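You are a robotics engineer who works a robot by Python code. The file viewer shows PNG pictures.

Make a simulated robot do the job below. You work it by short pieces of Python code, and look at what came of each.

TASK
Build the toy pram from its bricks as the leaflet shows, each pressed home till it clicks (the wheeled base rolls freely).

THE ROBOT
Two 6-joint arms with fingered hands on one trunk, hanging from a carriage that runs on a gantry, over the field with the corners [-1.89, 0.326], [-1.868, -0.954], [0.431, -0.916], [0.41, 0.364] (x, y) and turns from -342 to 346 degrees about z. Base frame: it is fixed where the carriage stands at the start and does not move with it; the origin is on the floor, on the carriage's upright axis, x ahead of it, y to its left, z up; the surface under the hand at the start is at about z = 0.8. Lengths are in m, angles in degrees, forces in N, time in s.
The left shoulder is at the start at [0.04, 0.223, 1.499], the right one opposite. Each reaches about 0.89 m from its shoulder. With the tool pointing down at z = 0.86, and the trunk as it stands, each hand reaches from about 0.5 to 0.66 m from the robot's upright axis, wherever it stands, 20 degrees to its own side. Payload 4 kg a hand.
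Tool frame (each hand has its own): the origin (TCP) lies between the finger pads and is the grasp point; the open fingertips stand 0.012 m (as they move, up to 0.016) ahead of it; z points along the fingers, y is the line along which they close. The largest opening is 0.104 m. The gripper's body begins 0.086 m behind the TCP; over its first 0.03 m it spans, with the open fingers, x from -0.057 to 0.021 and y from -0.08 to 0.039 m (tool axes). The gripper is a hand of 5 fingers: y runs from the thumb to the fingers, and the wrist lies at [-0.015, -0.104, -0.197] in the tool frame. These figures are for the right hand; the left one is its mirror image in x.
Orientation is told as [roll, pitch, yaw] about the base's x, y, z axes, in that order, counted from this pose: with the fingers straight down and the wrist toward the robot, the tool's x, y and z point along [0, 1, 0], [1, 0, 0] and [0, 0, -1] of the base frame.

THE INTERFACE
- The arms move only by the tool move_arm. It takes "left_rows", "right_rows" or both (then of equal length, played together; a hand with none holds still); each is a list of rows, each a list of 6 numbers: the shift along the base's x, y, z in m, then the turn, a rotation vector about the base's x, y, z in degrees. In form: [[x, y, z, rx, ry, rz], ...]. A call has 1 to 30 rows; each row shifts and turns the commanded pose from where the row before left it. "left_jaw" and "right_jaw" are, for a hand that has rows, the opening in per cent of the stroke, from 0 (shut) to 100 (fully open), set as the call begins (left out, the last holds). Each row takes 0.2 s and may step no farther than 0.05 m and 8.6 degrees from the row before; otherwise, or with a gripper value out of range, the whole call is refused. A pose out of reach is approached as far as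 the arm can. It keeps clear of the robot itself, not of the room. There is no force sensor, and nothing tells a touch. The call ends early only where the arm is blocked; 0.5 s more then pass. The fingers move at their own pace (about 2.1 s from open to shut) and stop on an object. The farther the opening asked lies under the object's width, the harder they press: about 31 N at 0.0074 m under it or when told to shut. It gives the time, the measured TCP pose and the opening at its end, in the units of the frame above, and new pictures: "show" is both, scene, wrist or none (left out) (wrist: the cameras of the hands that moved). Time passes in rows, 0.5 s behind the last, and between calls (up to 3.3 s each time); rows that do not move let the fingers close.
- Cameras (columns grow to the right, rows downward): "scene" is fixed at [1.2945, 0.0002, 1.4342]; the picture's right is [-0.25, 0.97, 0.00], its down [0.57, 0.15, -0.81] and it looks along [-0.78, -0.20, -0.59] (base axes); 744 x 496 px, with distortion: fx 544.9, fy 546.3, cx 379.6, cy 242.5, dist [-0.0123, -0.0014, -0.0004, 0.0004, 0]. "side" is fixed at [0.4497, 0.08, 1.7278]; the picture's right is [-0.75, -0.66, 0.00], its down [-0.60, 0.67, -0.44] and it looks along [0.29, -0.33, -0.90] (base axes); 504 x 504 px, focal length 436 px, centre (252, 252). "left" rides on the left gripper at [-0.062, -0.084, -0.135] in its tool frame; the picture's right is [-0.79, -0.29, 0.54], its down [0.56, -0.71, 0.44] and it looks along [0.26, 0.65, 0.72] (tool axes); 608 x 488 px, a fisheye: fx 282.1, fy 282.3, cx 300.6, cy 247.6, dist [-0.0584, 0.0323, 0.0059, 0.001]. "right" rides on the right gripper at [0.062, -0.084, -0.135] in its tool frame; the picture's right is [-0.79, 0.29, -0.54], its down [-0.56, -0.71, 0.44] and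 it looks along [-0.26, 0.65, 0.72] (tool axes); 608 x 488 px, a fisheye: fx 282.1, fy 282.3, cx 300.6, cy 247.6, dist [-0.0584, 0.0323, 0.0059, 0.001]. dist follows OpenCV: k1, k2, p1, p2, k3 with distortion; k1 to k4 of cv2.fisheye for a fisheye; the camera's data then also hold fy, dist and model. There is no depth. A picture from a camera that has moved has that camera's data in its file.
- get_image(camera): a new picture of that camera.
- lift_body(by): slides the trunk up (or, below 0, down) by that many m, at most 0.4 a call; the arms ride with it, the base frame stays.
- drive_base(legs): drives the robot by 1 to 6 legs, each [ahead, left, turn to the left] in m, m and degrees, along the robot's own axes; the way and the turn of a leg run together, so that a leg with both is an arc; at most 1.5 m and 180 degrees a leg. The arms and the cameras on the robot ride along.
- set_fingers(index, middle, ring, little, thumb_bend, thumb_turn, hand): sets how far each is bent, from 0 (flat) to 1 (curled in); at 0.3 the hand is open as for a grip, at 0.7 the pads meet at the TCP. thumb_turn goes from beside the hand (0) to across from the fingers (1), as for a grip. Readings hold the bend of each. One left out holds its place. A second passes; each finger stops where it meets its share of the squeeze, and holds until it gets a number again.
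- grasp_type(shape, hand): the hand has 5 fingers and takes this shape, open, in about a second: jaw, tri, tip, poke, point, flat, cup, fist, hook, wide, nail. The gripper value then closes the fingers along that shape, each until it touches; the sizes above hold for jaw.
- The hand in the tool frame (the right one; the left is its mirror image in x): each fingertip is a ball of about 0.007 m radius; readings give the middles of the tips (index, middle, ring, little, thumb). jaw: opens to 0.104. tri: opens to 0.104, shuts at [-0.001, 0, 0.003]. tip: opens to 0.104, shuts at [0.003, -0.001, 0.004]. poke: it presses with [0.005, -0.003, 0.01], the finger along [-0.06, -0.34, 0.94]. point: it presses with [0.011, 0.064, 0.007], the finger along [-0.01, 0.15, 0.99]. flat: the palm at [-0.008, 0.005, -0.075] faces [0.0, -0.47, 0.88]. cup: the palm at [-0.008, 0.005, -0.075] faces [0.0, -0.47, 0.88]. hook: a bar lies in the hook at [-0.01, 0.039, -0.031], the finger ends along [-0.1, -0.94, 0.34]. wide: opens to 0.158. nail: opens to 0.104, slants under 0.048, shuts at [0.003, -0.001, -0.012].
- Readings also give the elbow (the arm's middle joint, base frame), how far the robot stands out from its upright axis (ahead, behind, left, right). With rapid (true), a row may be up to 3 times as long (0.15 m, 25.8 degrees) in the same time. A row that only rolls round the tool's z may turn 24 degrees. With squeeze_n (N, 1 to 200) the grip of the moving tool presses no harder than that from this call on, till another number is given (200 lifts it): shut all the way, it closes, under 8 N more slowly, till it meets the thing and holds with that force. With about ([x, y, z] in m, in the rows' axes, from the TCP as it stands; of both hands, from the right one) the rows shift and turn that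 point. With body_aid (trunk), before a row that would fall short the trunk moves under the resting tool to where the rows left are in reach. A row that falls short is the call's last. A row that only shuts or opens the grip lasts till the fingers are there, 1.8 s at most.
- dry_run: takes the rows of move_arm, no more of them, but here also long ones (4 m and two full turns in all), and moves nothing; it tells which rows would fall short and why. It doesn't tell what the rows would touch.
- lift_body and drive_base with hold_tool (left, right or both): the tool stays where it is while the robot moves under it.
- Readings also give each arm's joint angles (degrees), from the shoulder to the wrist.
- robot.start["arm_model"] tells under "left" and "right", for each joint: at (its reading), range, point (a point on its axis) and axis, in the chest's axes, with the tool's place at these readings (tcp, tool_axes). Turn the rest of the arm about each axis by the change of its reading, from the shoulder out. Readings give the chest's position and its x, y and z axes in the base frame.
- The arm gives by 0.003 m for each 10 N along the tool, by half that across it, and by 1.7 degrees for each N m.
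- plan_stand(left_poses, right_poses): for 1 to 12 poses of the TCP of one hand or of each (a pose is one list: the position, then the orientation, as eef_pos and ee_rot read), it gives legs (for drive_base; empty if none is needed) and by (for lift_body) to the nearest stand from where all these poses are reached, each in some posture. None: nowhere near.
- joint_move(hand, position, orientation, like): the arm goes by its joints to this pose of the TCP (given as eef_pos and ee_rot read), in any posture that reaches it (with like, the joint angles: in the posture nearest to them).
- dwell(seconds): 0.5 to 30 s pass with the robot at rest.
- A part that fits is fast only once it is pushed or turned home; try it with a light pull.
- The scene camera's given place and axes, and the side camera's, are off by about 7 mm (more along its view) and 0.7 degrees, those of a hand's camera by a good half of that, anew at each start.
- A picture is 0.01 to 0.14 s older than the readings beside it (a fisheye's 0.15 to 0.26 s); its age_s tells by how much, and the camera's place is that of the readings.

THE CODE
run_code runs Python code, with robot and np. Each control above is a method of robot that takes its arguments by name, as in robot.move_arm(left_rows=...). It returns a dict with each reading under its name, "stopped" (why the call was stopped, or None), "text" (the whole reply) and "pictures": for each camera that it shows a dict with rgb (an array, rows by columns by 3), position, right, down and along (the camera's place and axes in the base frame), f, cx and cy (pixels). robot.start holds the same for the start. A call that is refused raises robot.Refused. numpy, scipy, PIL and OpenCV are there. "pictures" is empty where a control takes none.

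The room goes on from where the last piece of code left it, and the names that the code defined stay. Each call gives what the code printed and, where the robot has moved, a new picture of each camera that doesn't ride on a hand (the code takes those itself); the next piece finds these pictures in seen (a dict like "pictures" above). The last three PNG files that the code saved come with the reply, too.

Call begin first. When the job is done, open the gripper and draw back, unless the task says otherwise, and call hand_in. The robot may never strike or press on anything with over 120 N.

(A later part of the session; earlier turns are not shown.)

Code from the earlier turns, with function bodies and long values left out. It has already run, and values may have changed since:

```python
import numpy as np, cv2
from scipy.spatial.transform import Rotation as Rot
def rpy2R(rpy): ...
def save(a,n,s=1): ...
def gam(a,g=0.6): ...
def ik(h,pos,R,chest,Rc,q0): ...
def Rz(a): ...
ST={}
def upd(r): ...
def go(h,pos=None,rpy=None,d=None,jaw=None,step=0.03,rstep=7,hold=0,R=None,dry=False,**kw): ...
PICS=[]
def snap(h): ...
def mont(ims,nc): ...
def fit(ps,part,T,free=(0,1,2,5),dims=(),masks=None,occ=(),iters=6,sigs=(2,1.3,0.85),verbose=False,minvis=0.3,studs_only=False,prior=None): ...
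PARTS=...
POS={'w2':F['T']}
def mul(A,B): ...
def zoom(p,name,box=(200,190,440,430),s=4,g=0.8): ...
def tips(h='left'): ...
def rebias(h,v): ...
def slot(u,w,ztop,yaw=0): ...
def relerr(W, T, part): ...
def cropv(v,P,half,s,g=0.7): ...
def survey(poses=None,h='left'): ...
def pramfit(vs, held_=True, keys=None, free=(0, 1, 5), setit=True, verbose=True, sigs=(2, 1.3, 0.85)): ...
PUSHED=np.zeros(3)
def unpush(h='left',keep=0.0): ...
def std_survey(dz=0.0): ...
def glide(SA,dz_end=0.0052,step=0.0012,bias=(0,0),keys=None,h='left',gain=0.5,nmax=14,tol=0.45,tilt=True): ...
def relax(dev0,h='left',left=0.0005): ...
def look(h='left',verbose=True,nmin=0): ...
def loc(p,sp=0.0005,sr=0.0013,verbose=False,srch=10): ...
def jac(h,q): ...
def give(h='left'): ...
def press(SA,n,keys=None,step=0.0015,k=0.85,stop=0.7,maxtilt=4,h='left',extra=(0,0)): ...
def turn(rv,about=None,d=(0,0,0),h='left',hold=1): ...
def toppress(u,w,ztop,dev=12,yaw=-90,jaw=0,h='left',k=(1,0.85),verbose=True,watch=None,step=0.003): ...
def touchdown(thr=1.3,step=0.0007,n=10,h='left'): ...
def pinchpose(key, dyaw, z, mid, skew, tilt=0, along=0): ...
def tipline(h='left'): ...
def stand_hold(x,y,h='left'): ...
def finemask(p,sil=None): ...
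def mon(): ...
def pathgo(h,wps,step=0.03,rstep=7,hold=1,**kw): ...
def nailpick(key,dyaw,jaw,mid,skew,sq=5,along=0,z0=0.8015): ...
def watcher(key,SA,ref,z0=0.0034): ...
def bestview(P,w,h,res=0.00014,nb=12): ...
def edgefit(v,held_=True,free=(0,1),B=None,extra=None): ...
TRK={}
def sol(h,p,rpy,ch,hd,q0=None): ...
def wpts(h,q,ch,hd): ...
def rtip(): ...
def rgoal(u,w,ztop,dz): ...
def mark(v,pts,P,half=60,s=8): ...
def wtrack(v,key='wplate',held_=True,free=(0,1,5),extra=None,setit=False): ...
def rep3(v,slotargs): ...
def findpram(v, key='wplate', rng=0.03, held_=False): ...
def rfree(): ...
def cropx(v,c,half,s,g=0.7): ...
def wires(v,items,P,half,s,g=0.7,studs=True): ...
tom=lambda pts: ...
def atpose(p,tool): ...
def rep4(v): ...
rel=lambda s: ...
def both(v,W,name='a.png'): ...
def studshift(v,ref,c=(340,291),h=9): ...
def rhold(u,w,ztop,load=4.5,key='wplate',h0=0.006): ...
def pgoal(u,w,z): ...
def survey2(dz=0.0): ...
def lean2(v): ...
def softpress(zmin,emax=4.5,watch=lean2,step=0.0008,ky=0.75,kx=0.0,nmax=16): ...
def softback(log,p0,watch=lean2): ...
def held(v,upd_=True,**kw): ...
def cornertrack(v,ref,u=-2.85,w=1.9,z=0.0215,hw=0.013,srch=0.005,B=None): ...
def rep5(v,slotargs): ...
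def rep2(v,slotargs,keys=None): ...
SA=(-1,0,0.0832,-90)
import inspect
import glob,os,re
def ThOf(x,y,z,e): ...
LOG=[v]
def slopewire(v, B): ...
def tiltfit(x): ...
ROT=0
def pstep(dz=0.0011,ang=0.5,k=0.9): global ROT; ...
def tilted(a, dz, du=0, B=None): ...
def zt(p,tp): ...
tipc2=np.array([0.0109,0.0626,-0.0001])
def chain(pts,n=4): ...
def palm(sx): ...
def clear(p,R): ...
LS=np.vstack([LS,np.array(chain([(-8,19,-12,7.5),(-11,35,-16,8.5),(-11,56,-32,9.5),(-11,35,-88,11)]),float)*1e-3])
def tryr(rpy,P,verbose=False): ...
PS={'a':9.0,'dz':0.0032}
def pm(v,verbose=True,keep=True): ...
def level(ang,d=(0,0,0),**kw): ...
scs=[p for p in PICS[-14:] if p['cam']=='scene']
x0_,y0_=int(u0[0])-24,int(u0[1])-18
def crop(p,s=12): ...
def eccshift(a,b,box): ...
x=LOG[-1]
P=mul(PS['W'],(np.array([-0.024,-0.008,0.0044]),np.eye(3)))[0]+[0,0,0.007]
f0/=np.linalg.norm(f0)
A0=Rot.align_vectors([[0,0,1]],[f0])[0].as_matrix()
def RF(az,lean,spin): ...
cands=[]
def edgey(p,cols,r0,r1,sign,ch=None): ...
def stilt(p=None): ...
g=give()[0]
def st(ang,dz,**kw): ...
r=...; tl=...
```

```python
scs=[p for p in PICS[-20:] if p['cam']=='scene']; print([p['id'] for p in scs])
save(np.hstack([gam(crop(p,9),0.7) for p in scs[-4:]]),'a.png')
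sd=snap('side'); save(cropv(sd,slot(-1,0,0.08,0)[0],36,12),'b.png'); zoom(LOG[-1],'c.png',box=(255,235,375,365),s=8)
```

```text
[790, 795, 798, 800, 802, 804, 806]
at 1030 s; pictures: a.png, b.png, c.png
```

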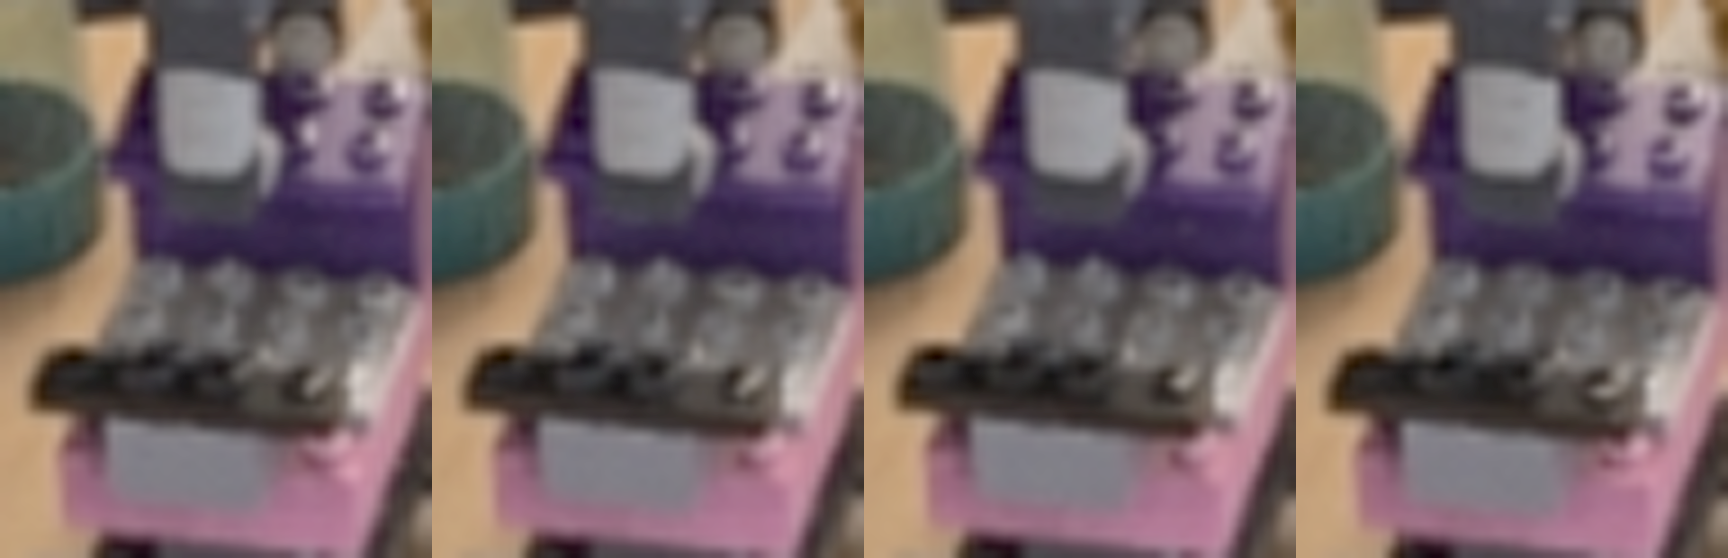

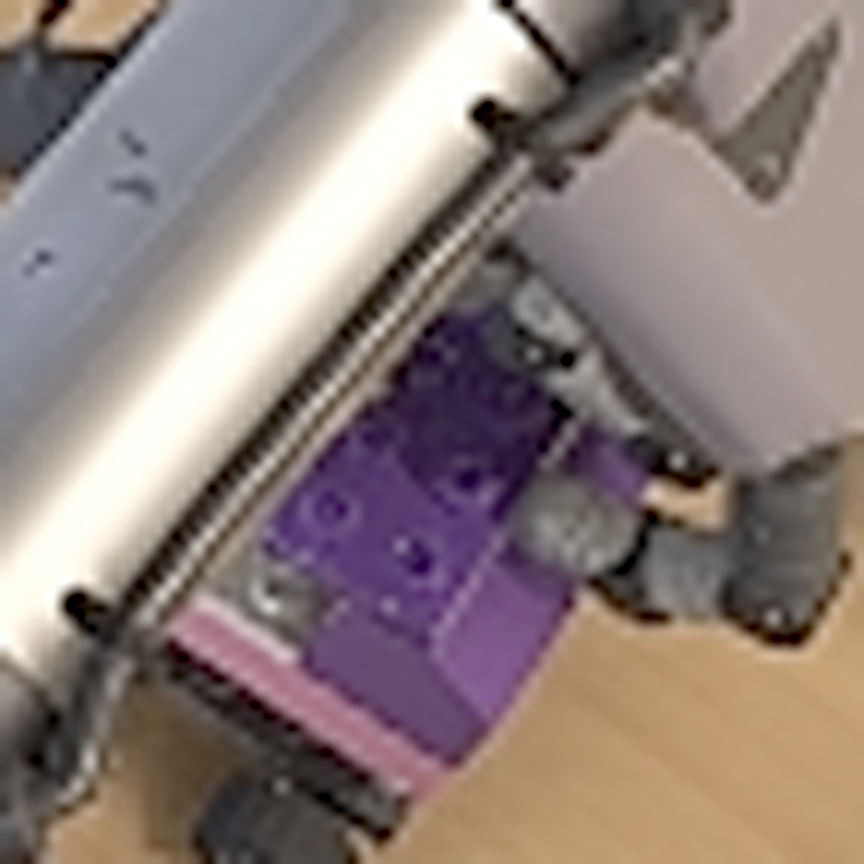

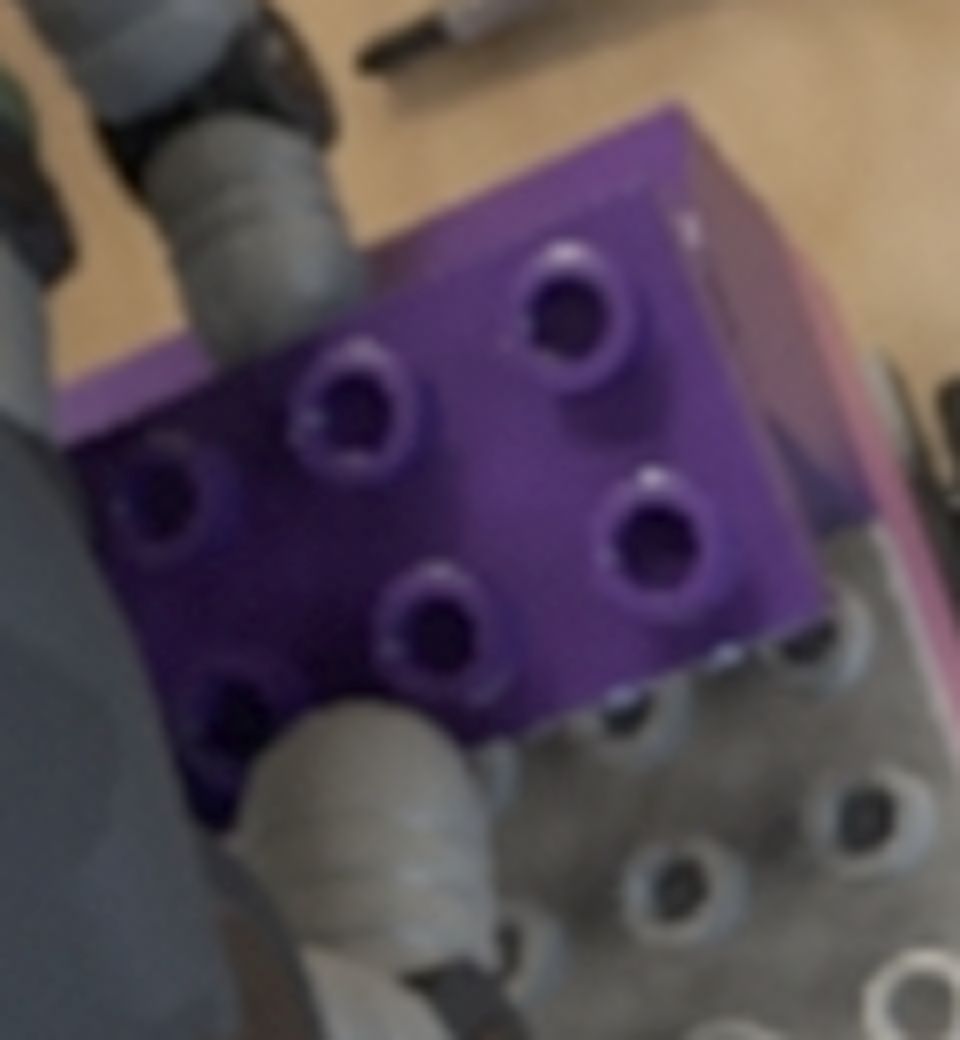

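```python
seenw=set()
for p in PICS[560:]:
    if p['cam']=='left' and p['tips'][1][2]<-0.04:
        t=(p['tips'][[0,4]]*1e3); k=int(round((t[0,1]-t[1,1])/2))
        if k not in seenw: seenw.add(k); print(p['id'],t.round(1).tolist(),round(t[0,1]-t[1,1]-14,1))
print(PUSHED,ROT,LOG[-1]['dev'],LOG[-1]['devr'])
hs=[f for f in sorted(glob.glob('/workdir/runs/start0/*'))][:80]; print([os.path.basename(h) for h in hs])
```

```text
560 [[-7.1, 9.7, -12.0], [0.2, -14.7, -12.7]] 10.4
562 [[-7.4, 9.1, -11.8], [-1.2, -13.7, -14.2]] 8.8
595 [[-7.7, 17.9, -11.8], [-1.0, -19.8, -12.8]] 23.7
603 [[-5.3, 0.1, 2.7], [-6.2, -3.2, -41.3]] -10.7
619 [[-5.8, -0.7, 2.3], [-6.2, -3.2, -41.3]] -11.5
633 [[-4.0, -12.9, -0.6], [-14.2, 30.3, -63.6]] -57.2
657 [[-5.9, 3.2, 4.1], [-6.6, -3.6, -40.7]] -7.2
677 [[-5.1, -2.1, 3.2], [-6.5, -2.7, -41.1]] -13.4
746 [[-8.6, 28.2, -11.9], [0.7, -29.9, -12.8]] 44.1
765 [[-7.8, 18.7, -13.0], [-0.2, -22.1, -13.8]] 26.8
[ 0.00139277  0.00787259 -0.0116    ] 1.9 [ 0.50829151 -3.85658109  4.26794186] [-0.51608062  0.50171639  0.18254829]
['a.png', 'b.png', 'c.png', 'left.png', 'lib.py', 'lib10.py', 'lib11.py', 'lib12.py', 'lib13.py', 'lib15.py', 'lib16.py', 'lib17.py', 'lib18.py', 'lib19.py', 'lib2.py', 'lib20.py', 'lib21.py', 'lib22.py', 'lib23.py', 'lib24.py', 'lib25.py', 'lib26.py', 'lib27.py', 'lib28.py', 'lib29.py', 'lib3.py', 'lib30.py', 'lib31.py', 'lib32.py', 'lib33.py', 'lib34.py', 'lib35.py', 'lib36.py', 'lib37.py', 'lib38.py', 'lib4.py', 'lib5.py', 'lib6.py', 'lib7.py', 'lib8.py', 'lib9.py', 'now.json', 'pics', 'printed.txt', 'right.png', 'z.png']
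at 1030 s; pictures: none, as the robot has not moved
```

```python
def up(dz,**kw):
    dd=np.array([0,-0.92*dz,dz]); PUSHED[:]+=dd; return level(0,dd,**kw)
d,r,row,tl=up(0.0014)
for sq in (6.5,4.5,3):
    if r[1]>14.5 or ST['left_grip_width']<0.0245: print('stop'); break
    d,r,row,tl=up(0.0012,squeeze_n=sq)
save(np.hstack([zoom(x,None,box=(255,235,375,365),s=5) for x in (LOG[-5],LOG[-3],LOG[-1])]),'a.png')
```

```text
#808 rel [ 0.5  -0.04  0.6 ] row 2.05 tilt [-1.2 10.4  1.1] | tool [  0.4  -2.6 -10.1] dev [ 0.2 -2.9  2.5] | inhand [ -3.13  -2.71 -10.18] [-15.92  -5.18  83.21] | pram [0.4 0.5] 0.0271 [[-7.8, 17.6, -13.8], [-0.1, -22.3, -13.3]]
#809 rel [ 0.13 -0.21  0.39] row 1.91 tilt [-1.  11.   1.2] | tool [ 0.5 -2.8 -9.3] dev [ 0.2 -1.8  2. ] | inhand [-3.09 -2.23 -9.24] [-16.57  -4.97  83.23] | pram [0.4 0.7] 0.0259 [[-8.1, 18.0, -13.3], [-0.1, -22.3, -13.3]]
#810 rel [0.4  0.03 0.97] row 2.26 tilt [-0.1  9.3  1. ] | tool [ 0.6 -2.7 -8.5] dev [-0.5 -0.5  1.6] | inhand [-3.18 -2.25 -9.02] [-14.87  -4.27  82.78] | pram [-0.4  0.8] 0.0254 [[-8.1, 18.0, -13.3], [-0.1, -22.3, -13.3]]
#811 rel [ 0.78 -0.08  1.12] row 2.23 tilt [-1.2  8.   1.2] | tool [ 0.7 -3.1 -8.8] dev [0.1 0.2 0.1] | inhand [-3.56 -2.39 -9.48] [-13.59  -5.38  83.28] | pram [-0.   0.7] 0.027 [[-8.1, 18.0, -13.3], [-1.2, -21.8, -13.7]]
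at 1033 s; pictures: scene, side, a.png
```

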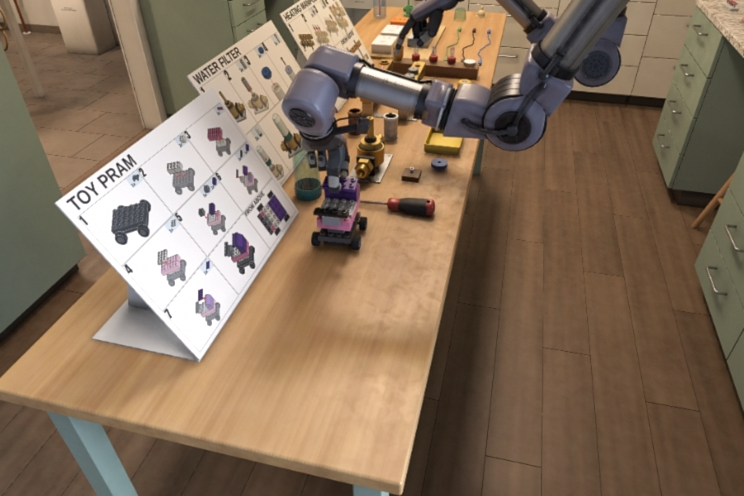

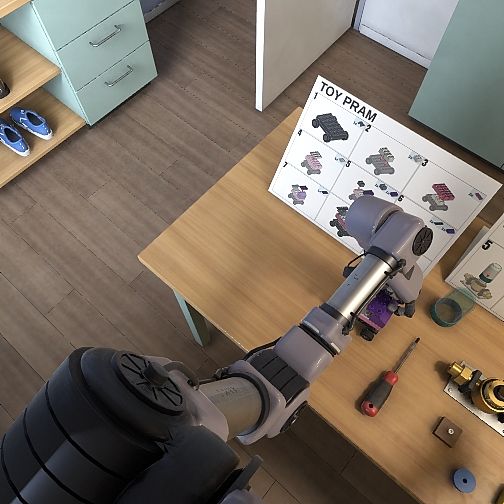

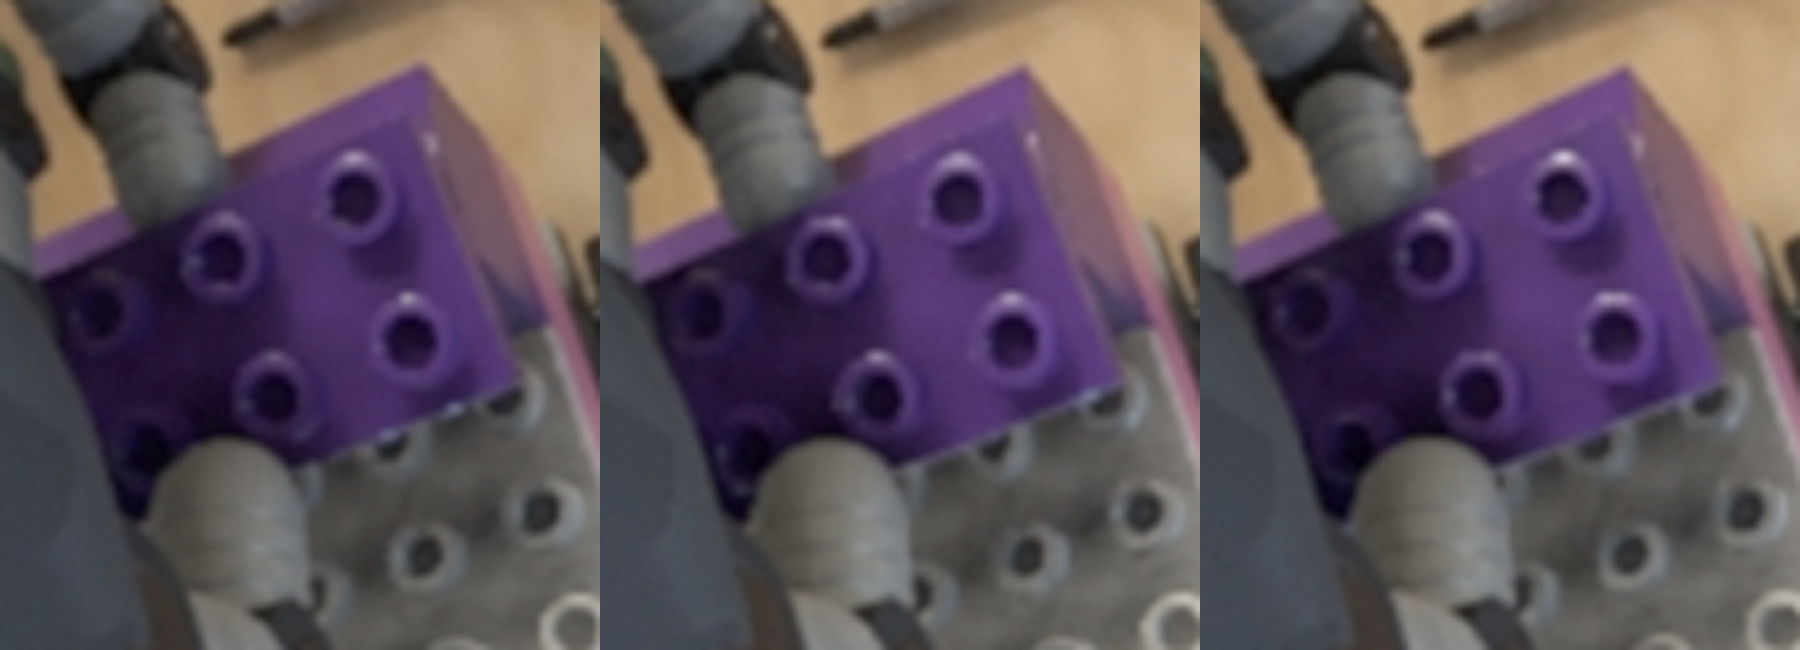

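```python
d,r,row,tl=up(0.0005,squeeze_n=2)
d,r,row,tl=up(0.0,squeeze_n=1)
save(np.hstack([zoom(x,None,box=(255,235,375,365),s=5) for x in (LOG[-3],LOG[-2],LOG[-1])]),'a.png')
```

```text
#812 rel [ 0.8  -0.24  1.41] row 2.43 tilt [-1.2  7.3  1.3] | tool [ 0.6 -3.3 -8.6] dev [-0.1  0.4 -0.2] | inhand [-3.64 -2.48 -9.53] [-12.97  -5.5   83.33] | pram [-0.1  0.8] 0.0261 [[-8.1, 18.0, -13.3], [-1.2, -21.8, -13.7]]
#813 rel [ 0.64 -0.23  1.29] row 2.37 tilt [-0.9  7.8  1.1] | tool [ 0.4 -3.3 -8.6] dev [-0.1  0.4 -0.2] | inhand [-3.62 -2.59 -9.42] [-13.43  -5.13  83.15] | pram [0.1 0.7] 0.0265 [[-8.1, 18.0, -13.3], [-1.2, -21.8, -13.7]]
at 1035 s; pictures: scene, side, a.png
```

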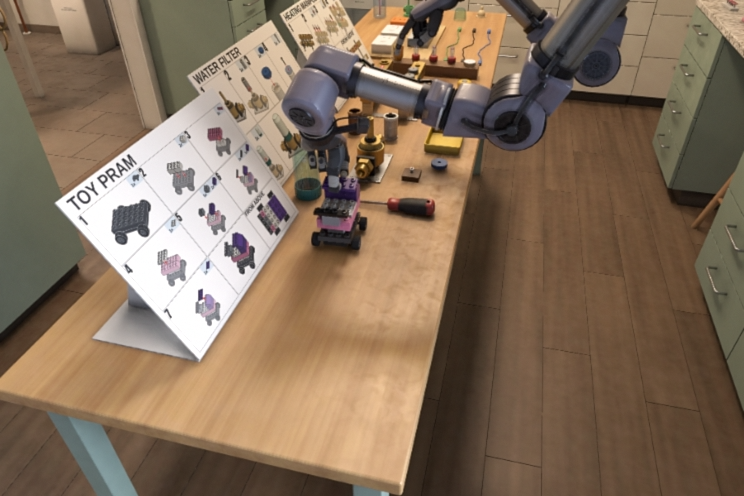

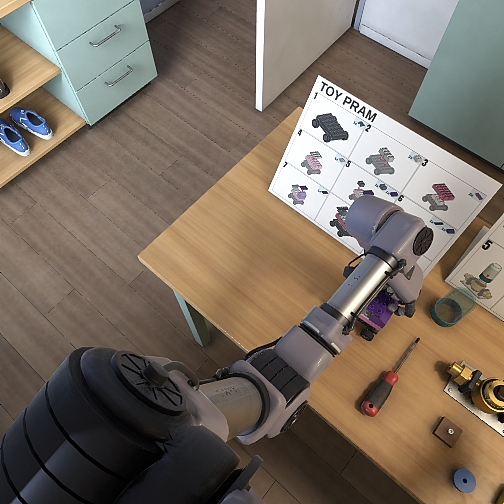

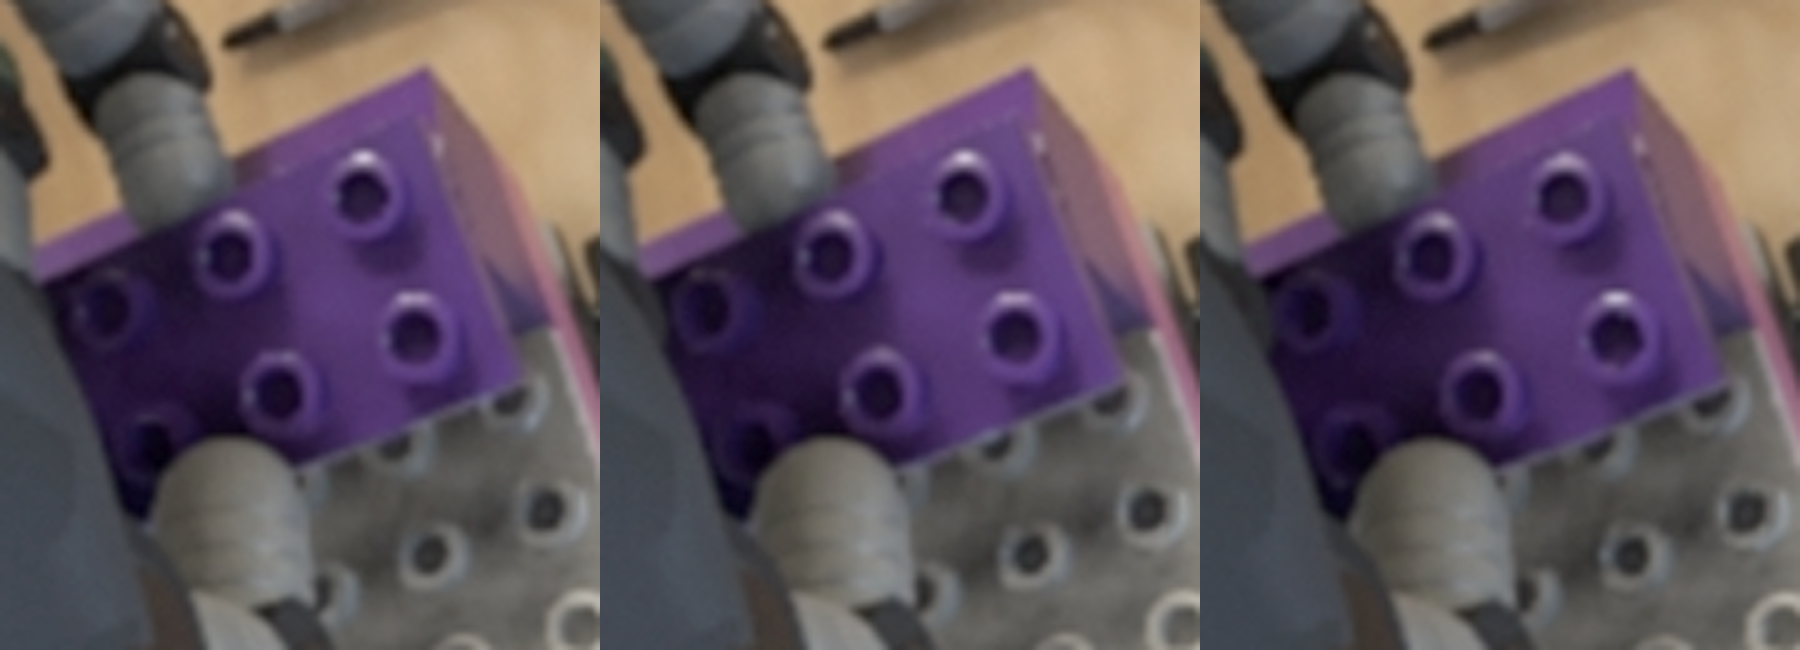

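```python
go('left',d=[0,0,0],jaw=35,hold=2); v=look(verbose=False); LOG.append(v); d,r,row,tl=pm(v)
save(np.hstack([zoom(x,None,box=(255,235,375,375),s=6) for x in (LOG[-2],LOG[-1])]),'a.png')
```

```text
#814 rel [ 0.41 -0.1   0.92] row 2.22 tilt [-0.7  9.3  1. ] | tool [-1.  -3.1 -9.9] dev [ 0.2  0.6 -1.4] | inhand [ -3.39  -4.01 -10.13] [-15.13  -4.97  83.01] | pram [1.8 0.9] 0.0362 [[-8.1, 24.2, -12.1], [0.1, -27.3, -13.6]]
at 1037 s; pictures: scene, side, a.png
```

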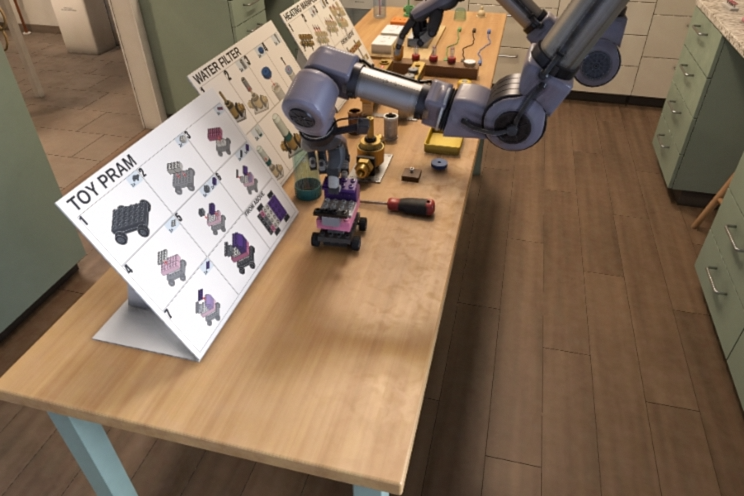

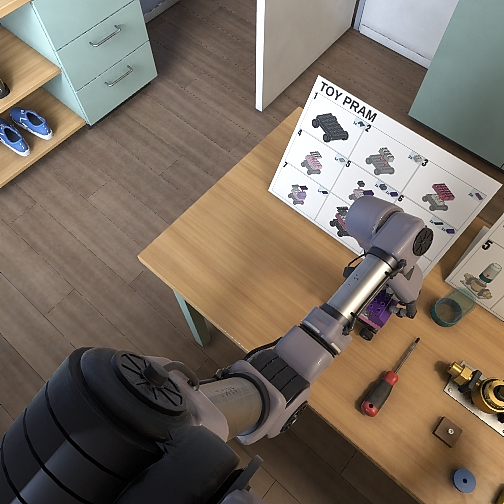

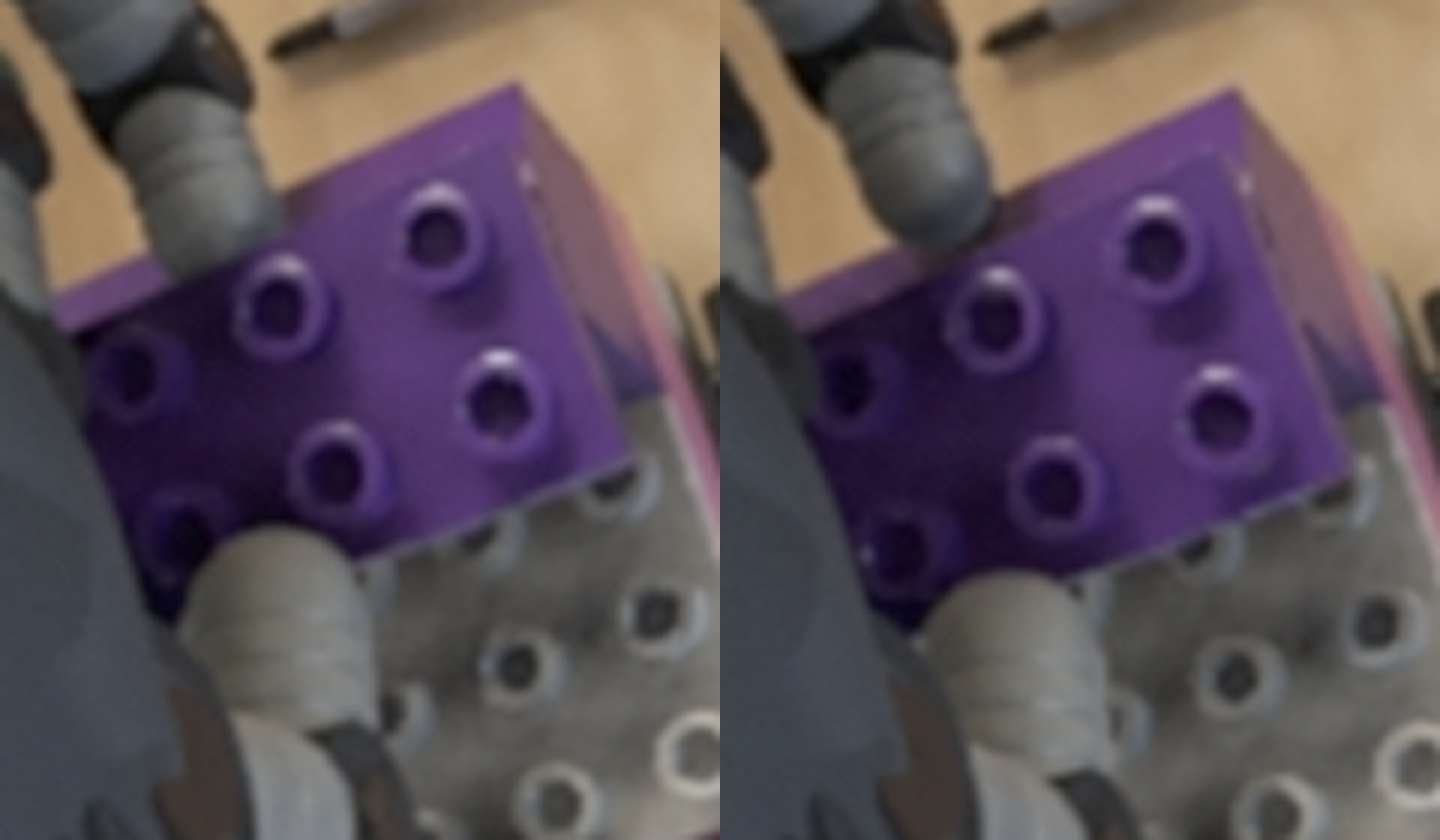

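```python
go('left',d=[0,0,0],jaw=42,hold=1); go('left',d=[0,0,0.012],step=0.003,hold=0); go('left',d=[0,0,0.02],step=0.008,hold=1); v=look(verbose=False); LOG.append(v); rebias('left',v); d,r,row,tl=pm(v)
POS['base']=TRK['B']; PUSHED[:]=0
zoom(v,'a.png'); 
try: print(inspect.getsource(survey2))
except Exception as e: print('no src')
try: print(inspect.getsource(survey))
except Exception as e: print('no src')
```

```text
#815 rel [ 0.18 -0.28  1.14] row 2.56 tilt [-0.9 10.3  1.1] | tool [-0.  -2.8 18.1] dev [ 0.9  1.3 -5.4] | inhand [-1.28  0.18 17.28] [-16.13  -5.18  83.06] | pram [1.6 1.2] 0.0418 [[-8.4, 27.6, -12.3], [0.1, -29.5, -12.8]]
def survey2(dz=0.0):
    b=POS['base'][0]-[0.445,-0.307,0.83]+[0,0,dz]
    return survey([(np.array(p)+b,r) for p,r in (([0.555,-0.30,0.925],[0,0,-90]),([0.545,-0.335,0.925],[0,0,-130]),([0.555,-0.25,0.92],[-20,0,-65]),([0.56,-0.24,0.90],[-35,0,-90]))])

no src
at 1040 s; pictures: scene, side, a.png
```

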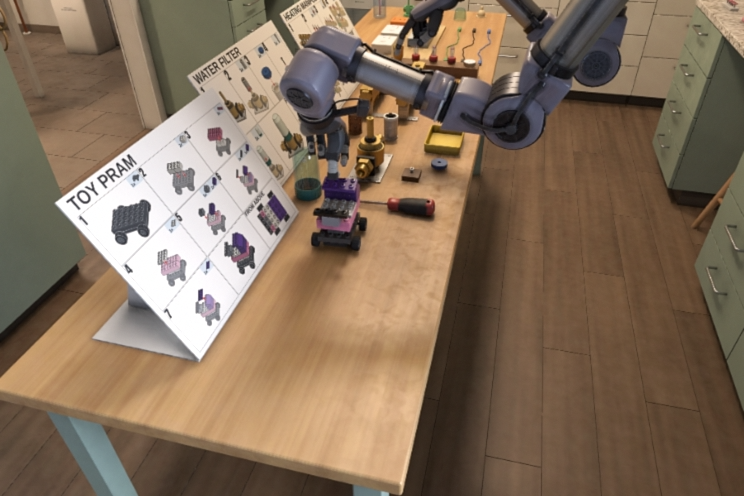

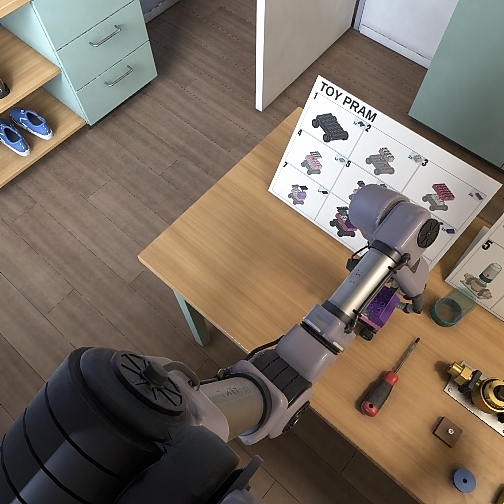

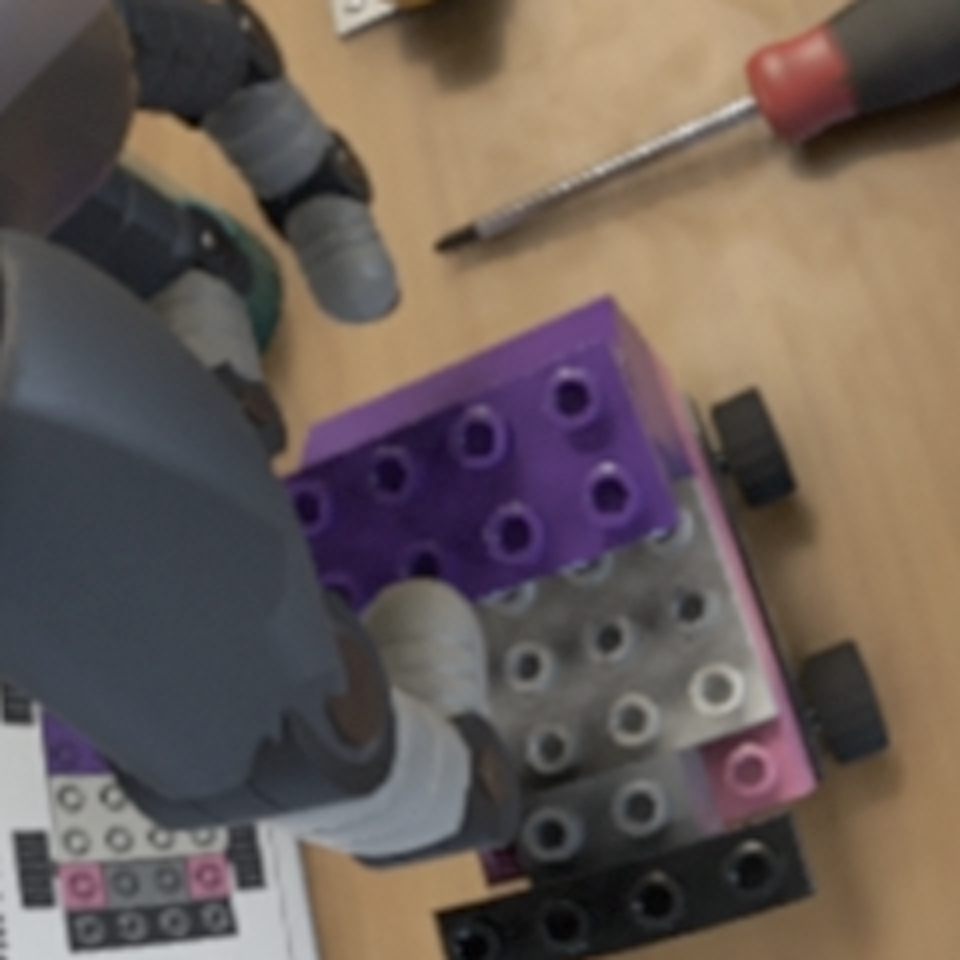

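```python
go('left',d=[0,0,0.02],step=0.02)
PV=survey2(0.02); B=pramfit(PV,held_=False,verbose=True); TRK.clear(); TRK['free']=(0,1); TRK['B']=B
def pfit(PV,a=9,dz=0.0024,verbose=True):
    ms=[finemask(v['raw']) for v in PV]; out=None
    for so in (False,True):
        F=fit(PV,PARTS['pplate'],tilted(a,dz,B=POS['base']),masks=ms,studs_only=so,free=(0,1,2,3,4,5),minvis=0.1,sigs=(2,1.3,0.85),prior=(.003,.003,.003,.1,.2,.05))
        d,r=relerr(F['T'],slot(*SA),PARTS['pplate']); print('pplate',so,d.round(2),r.round(2),'row',round(d[2]+8*np.sin(np.radians(r[1])),2),(F['sd'][:3]*1e3).round(2))
    return F
F=pfit(PV); PS['W']=F['T']
save(mont([cropv(v,slot(-1,0,0.075,0)[0],55,8) for v in PV],2),'a.png')
```

```text
base [-0.23 -0.8   0.  ] 0.45 sd [0.51 0.46] 0.71
    pink2 [-0.07  0.76  0.  ] -0.37 sd [0.16 0.48] 0.67
    wplate [ 0.35 -0.28  0.  ] 0.46 sd [0.08 0.09] 0.17
    pbrick [0. 0. 0.] 0.0 sd [3. 3.] 1.72
    grey [0.33 0.07 0.  ] 0.35 sd [0.1 0.1] 0.38
    black [0.34 0.2  0.  ] 0.51 sd [0.09 0.09] 0.19
    slope [ 1.09 -2.52  0.  ] 0.79 sd [0.15 0.15] 0.36
  pram [ 470.05 -304.34  830.  ] [0.   0.   5.21] moved [ 0.41 -0.79] 0.92
pplate False [-0.35  0.8   0.72] [-0.45 11.47 -0.14] row 2.31 [0.07 0.08 0.11]
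pplate True [-0.05  0.72  0.86] [-0.83 11.2   0.1 ] row 2.41 [0.07 0.08 0.11]
at 1049 s; pictures: scene, side, a.png
```

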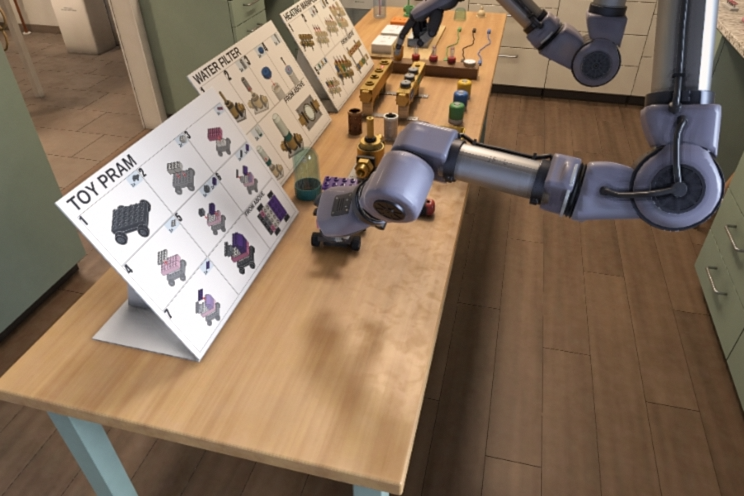

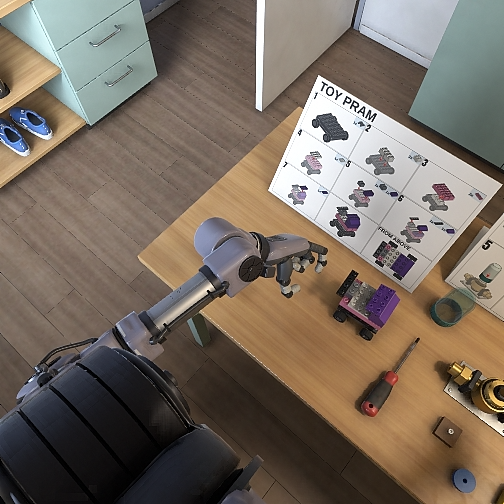

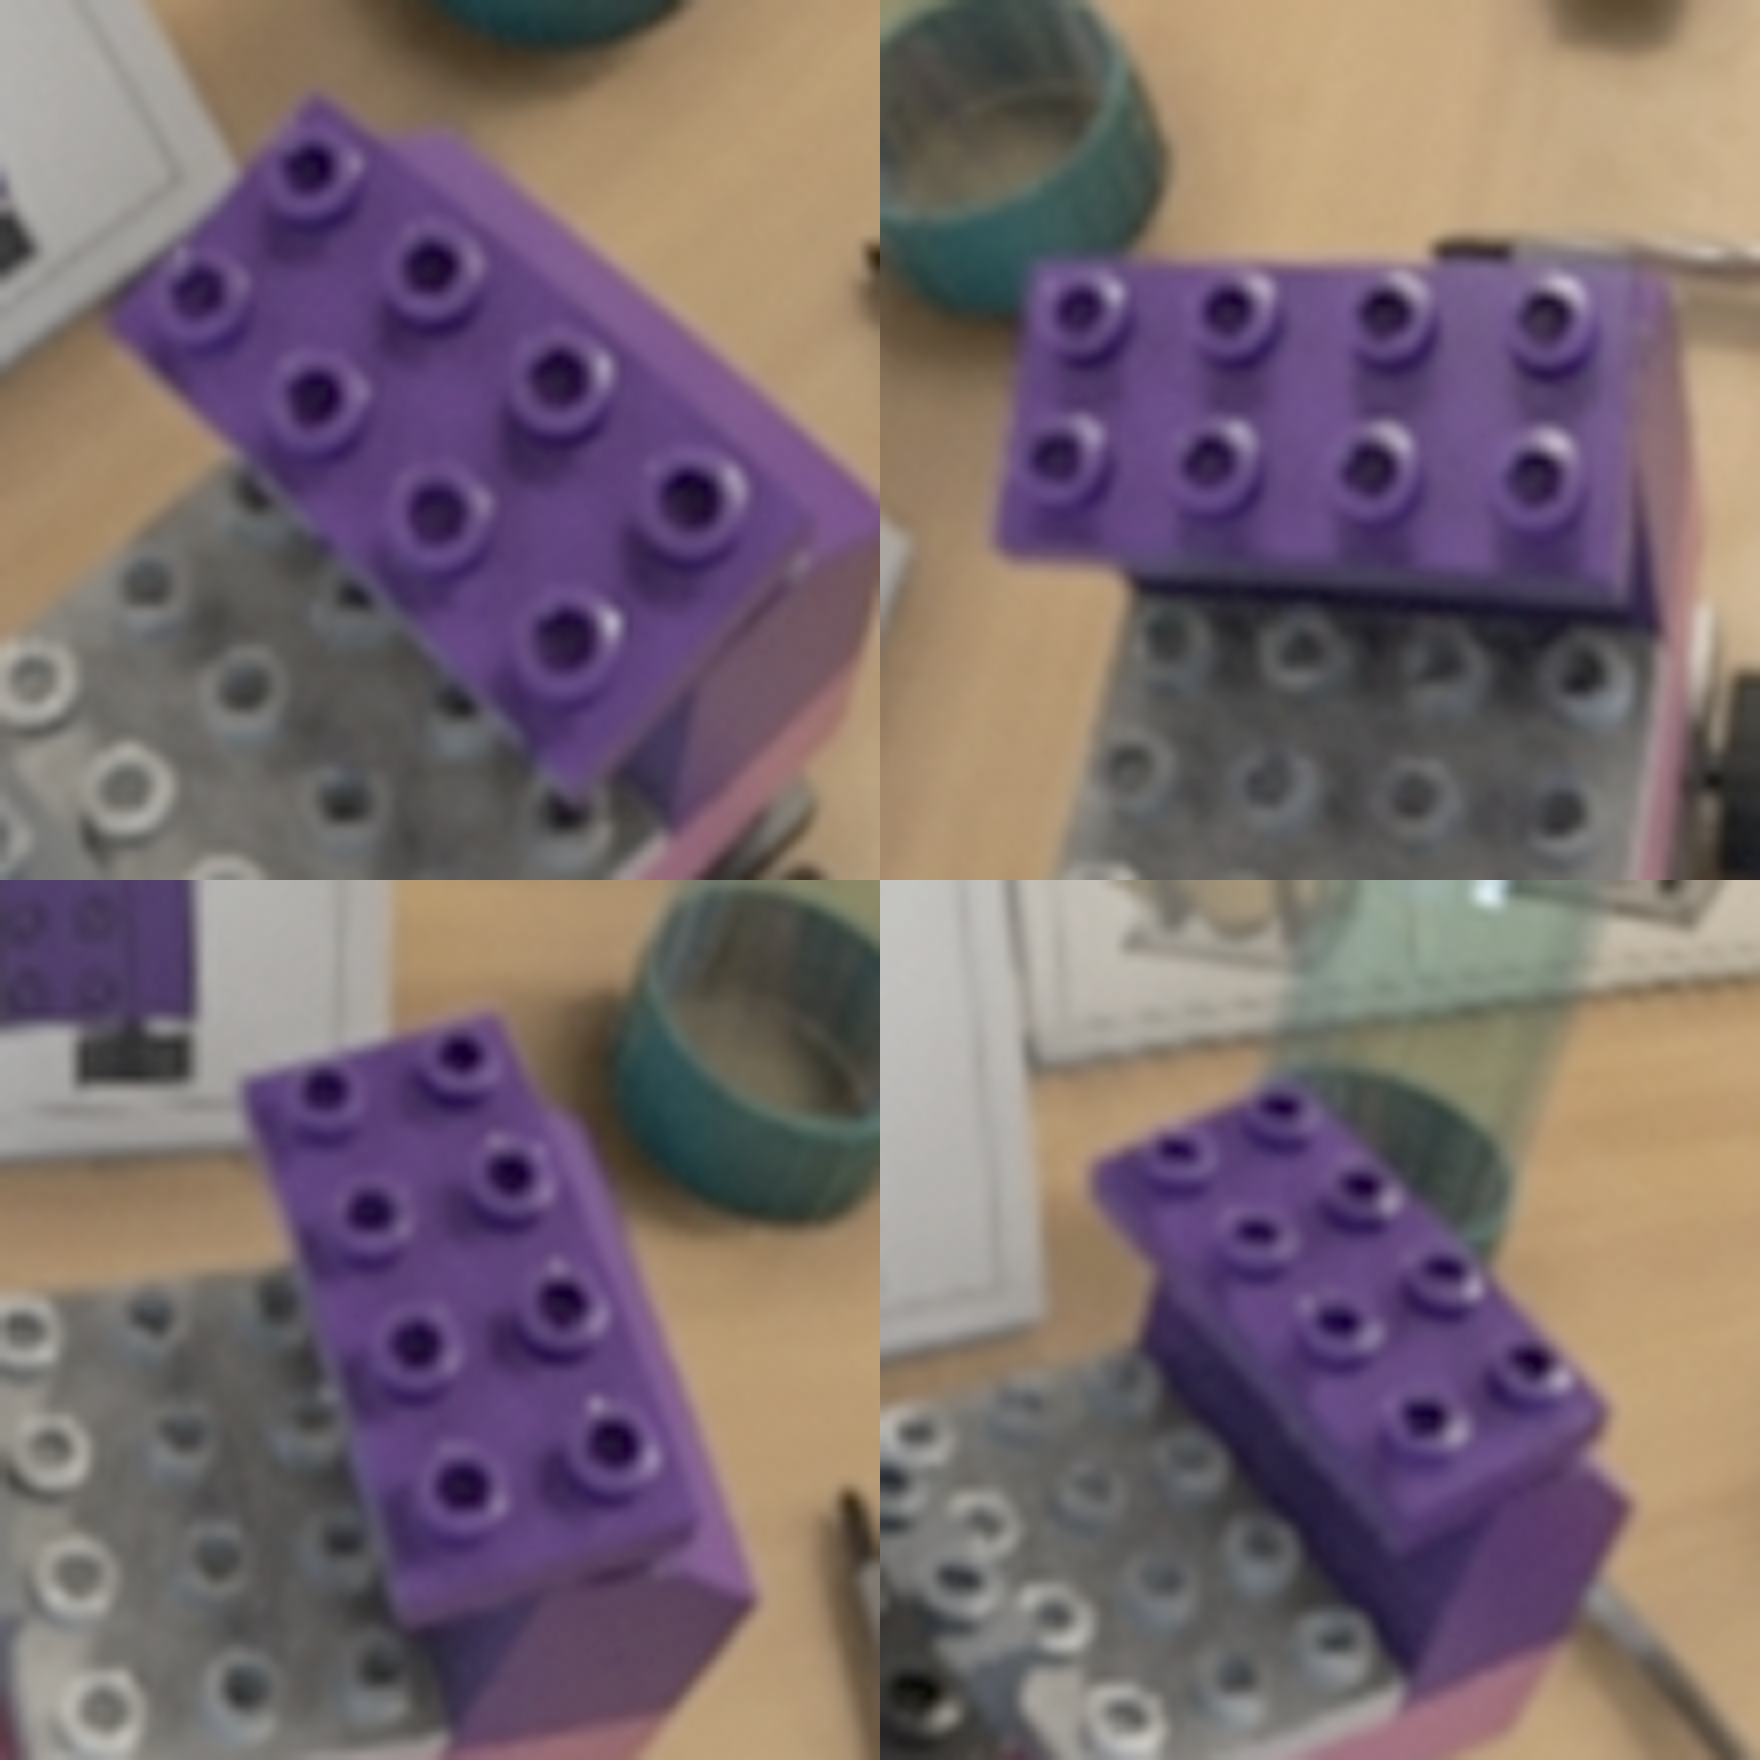

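```python
B=pramfit(PV,held_=False,keys=['wplate','grey','black','pink2'],verbose=True); TRK['B']=B; F=pfit(PV,11,0.0023); PS.update(W=F['T'],a=11.2,dz=0.0023)
upd(robot.grasp_type(shape='tip',hand='left'))
go('left',[0.56,-0.27,0.955],rpy=[0,0,-90],jaw=0,squeeze_n=12,step=0.01,rstep=5,hold=3); tips()
print(np.round(np.array(ST['left_fingertips'])*1e3,1).tolist())
v=look(); zoom(v,'a.png')
```

```text
pink2 [-0.02  0.61  0.  ] 0.03 sd [0.17 0.5 ] 0.7
    wplate [-0.06  0.35  0.  ] -0.43 sd [0.08 0.09] 0.17
    grey [-0.06  0.09  0.  ] -0.48 sd [0.11 0.11] 0.38
    black [-0.06  0.08  0.  ] -0.36 sd [0.09 0.09] 0.19
  pram [ 469.94 -303.92  830.  ] [0.   0.   4.84] moved [-0.07  0.43] -0.38
pplate False [-0.31  0.23  0.68] [-0.48 11.53  0.24] row 2.28 [0.07 0.08 0.11]
pplate True [0.09 0.19 0.87] [-0.91 10.96  0.54] row 2.4 [0.07 0.08 0.11]
left tips [[-9.5, 55.0, 3.4], [9.4, -4.4, -46.6], [0.1, -32.1, 3.4]] w 0.078 bend [0.33, 0.93, 0.95, 0.96, 0.47, 1.0]
[[-9.5, 55.0, 3.4], [9.4, -4.4, -46.6], [25.7, -7.5, -55.0], [42.2, -9.8, -61.4], [0.1, -32.1, 3.4]]
#820 n=118 tool [ 558.8 -268.2  959.8] [ -0.19   0.46 -89.96] dev [-1.2  1.8  4.8] [0.46 0.19 0.04] w 0.078
at 1053 s; pictures: scene, side, a.png
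```

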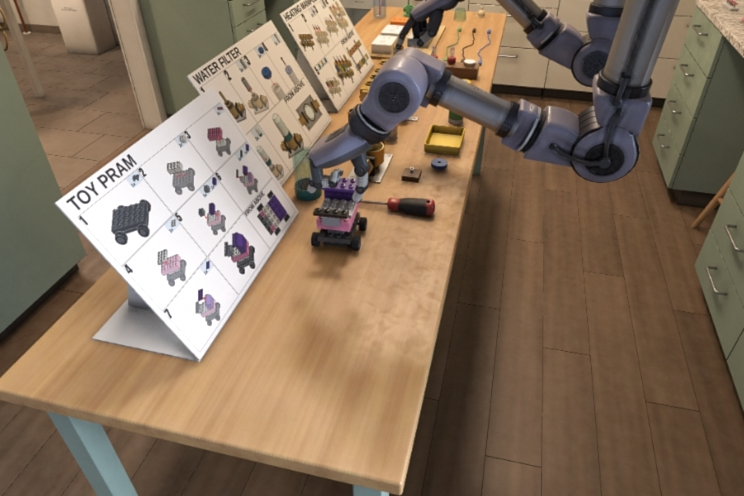

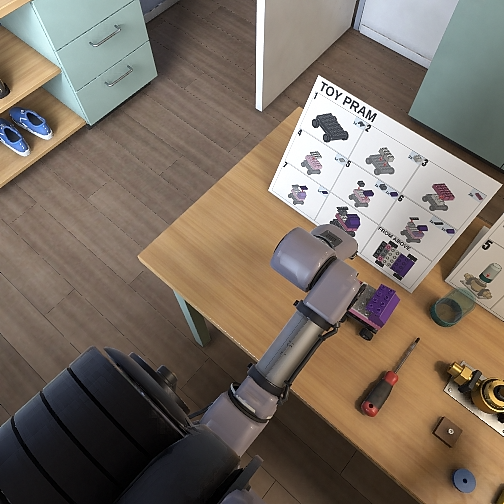

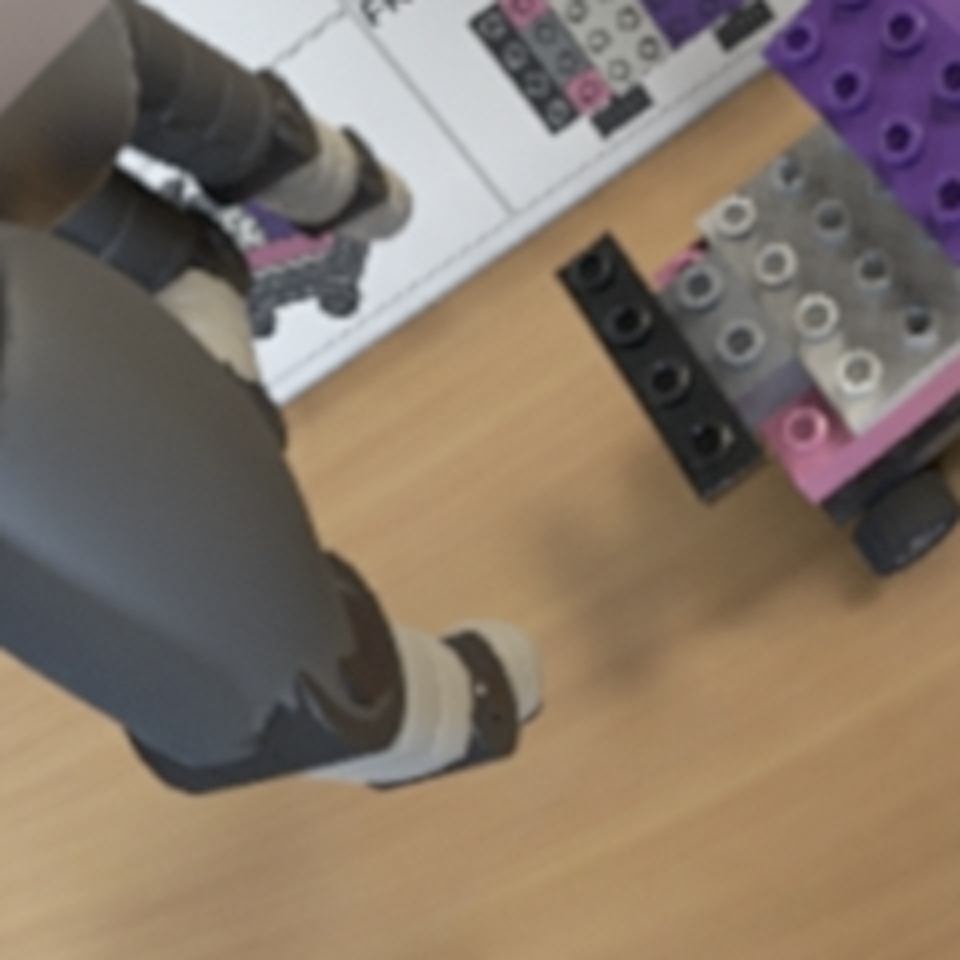

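```python
go('left',d=[0,0,0],jaw=100,squeeze_n=20,hold=1); tips()
go('left',d=[0,0,0],jaw=0,hold=4); tips()
print(np.round(np.array(ST['left_fingertips'])*1e3,1).tolist())
v=look(); zoom(v,'a.png')
```

```text
left tips [[-11.2, 57.2, 2.9], [9.4, -4.4, -46.6], [0.2, -59.0, 2.0]] w 0.0987 bend [0.31, 0.93, 0.95, 0.96, 0.33, 0.98]
left tips [[-4.5, -9.8, -0.9], [9.5, -3.2, -53.8], [4.1, 4.6, -0.9]] w 0.0002 bend [0.75, 0.97, 1.0, 1.0, 0.74, 1.0]
[[-4.5, -9.8, -0.9], [9.5, -3.2, -53.8], [27.1, -6.0, -62.2], [41.8, -8.7, -67.4], [4.1, 4.6, -0.9]]
#821 n=118 tool [ 558.7 -268.2  959.8] [ -0.24   0.46 -89.95] dev [-1.3  1.8  4.8] [0.46 0.24 0.05] w 0.0002
at 1065 s; pictures: scene, side, a.png
```

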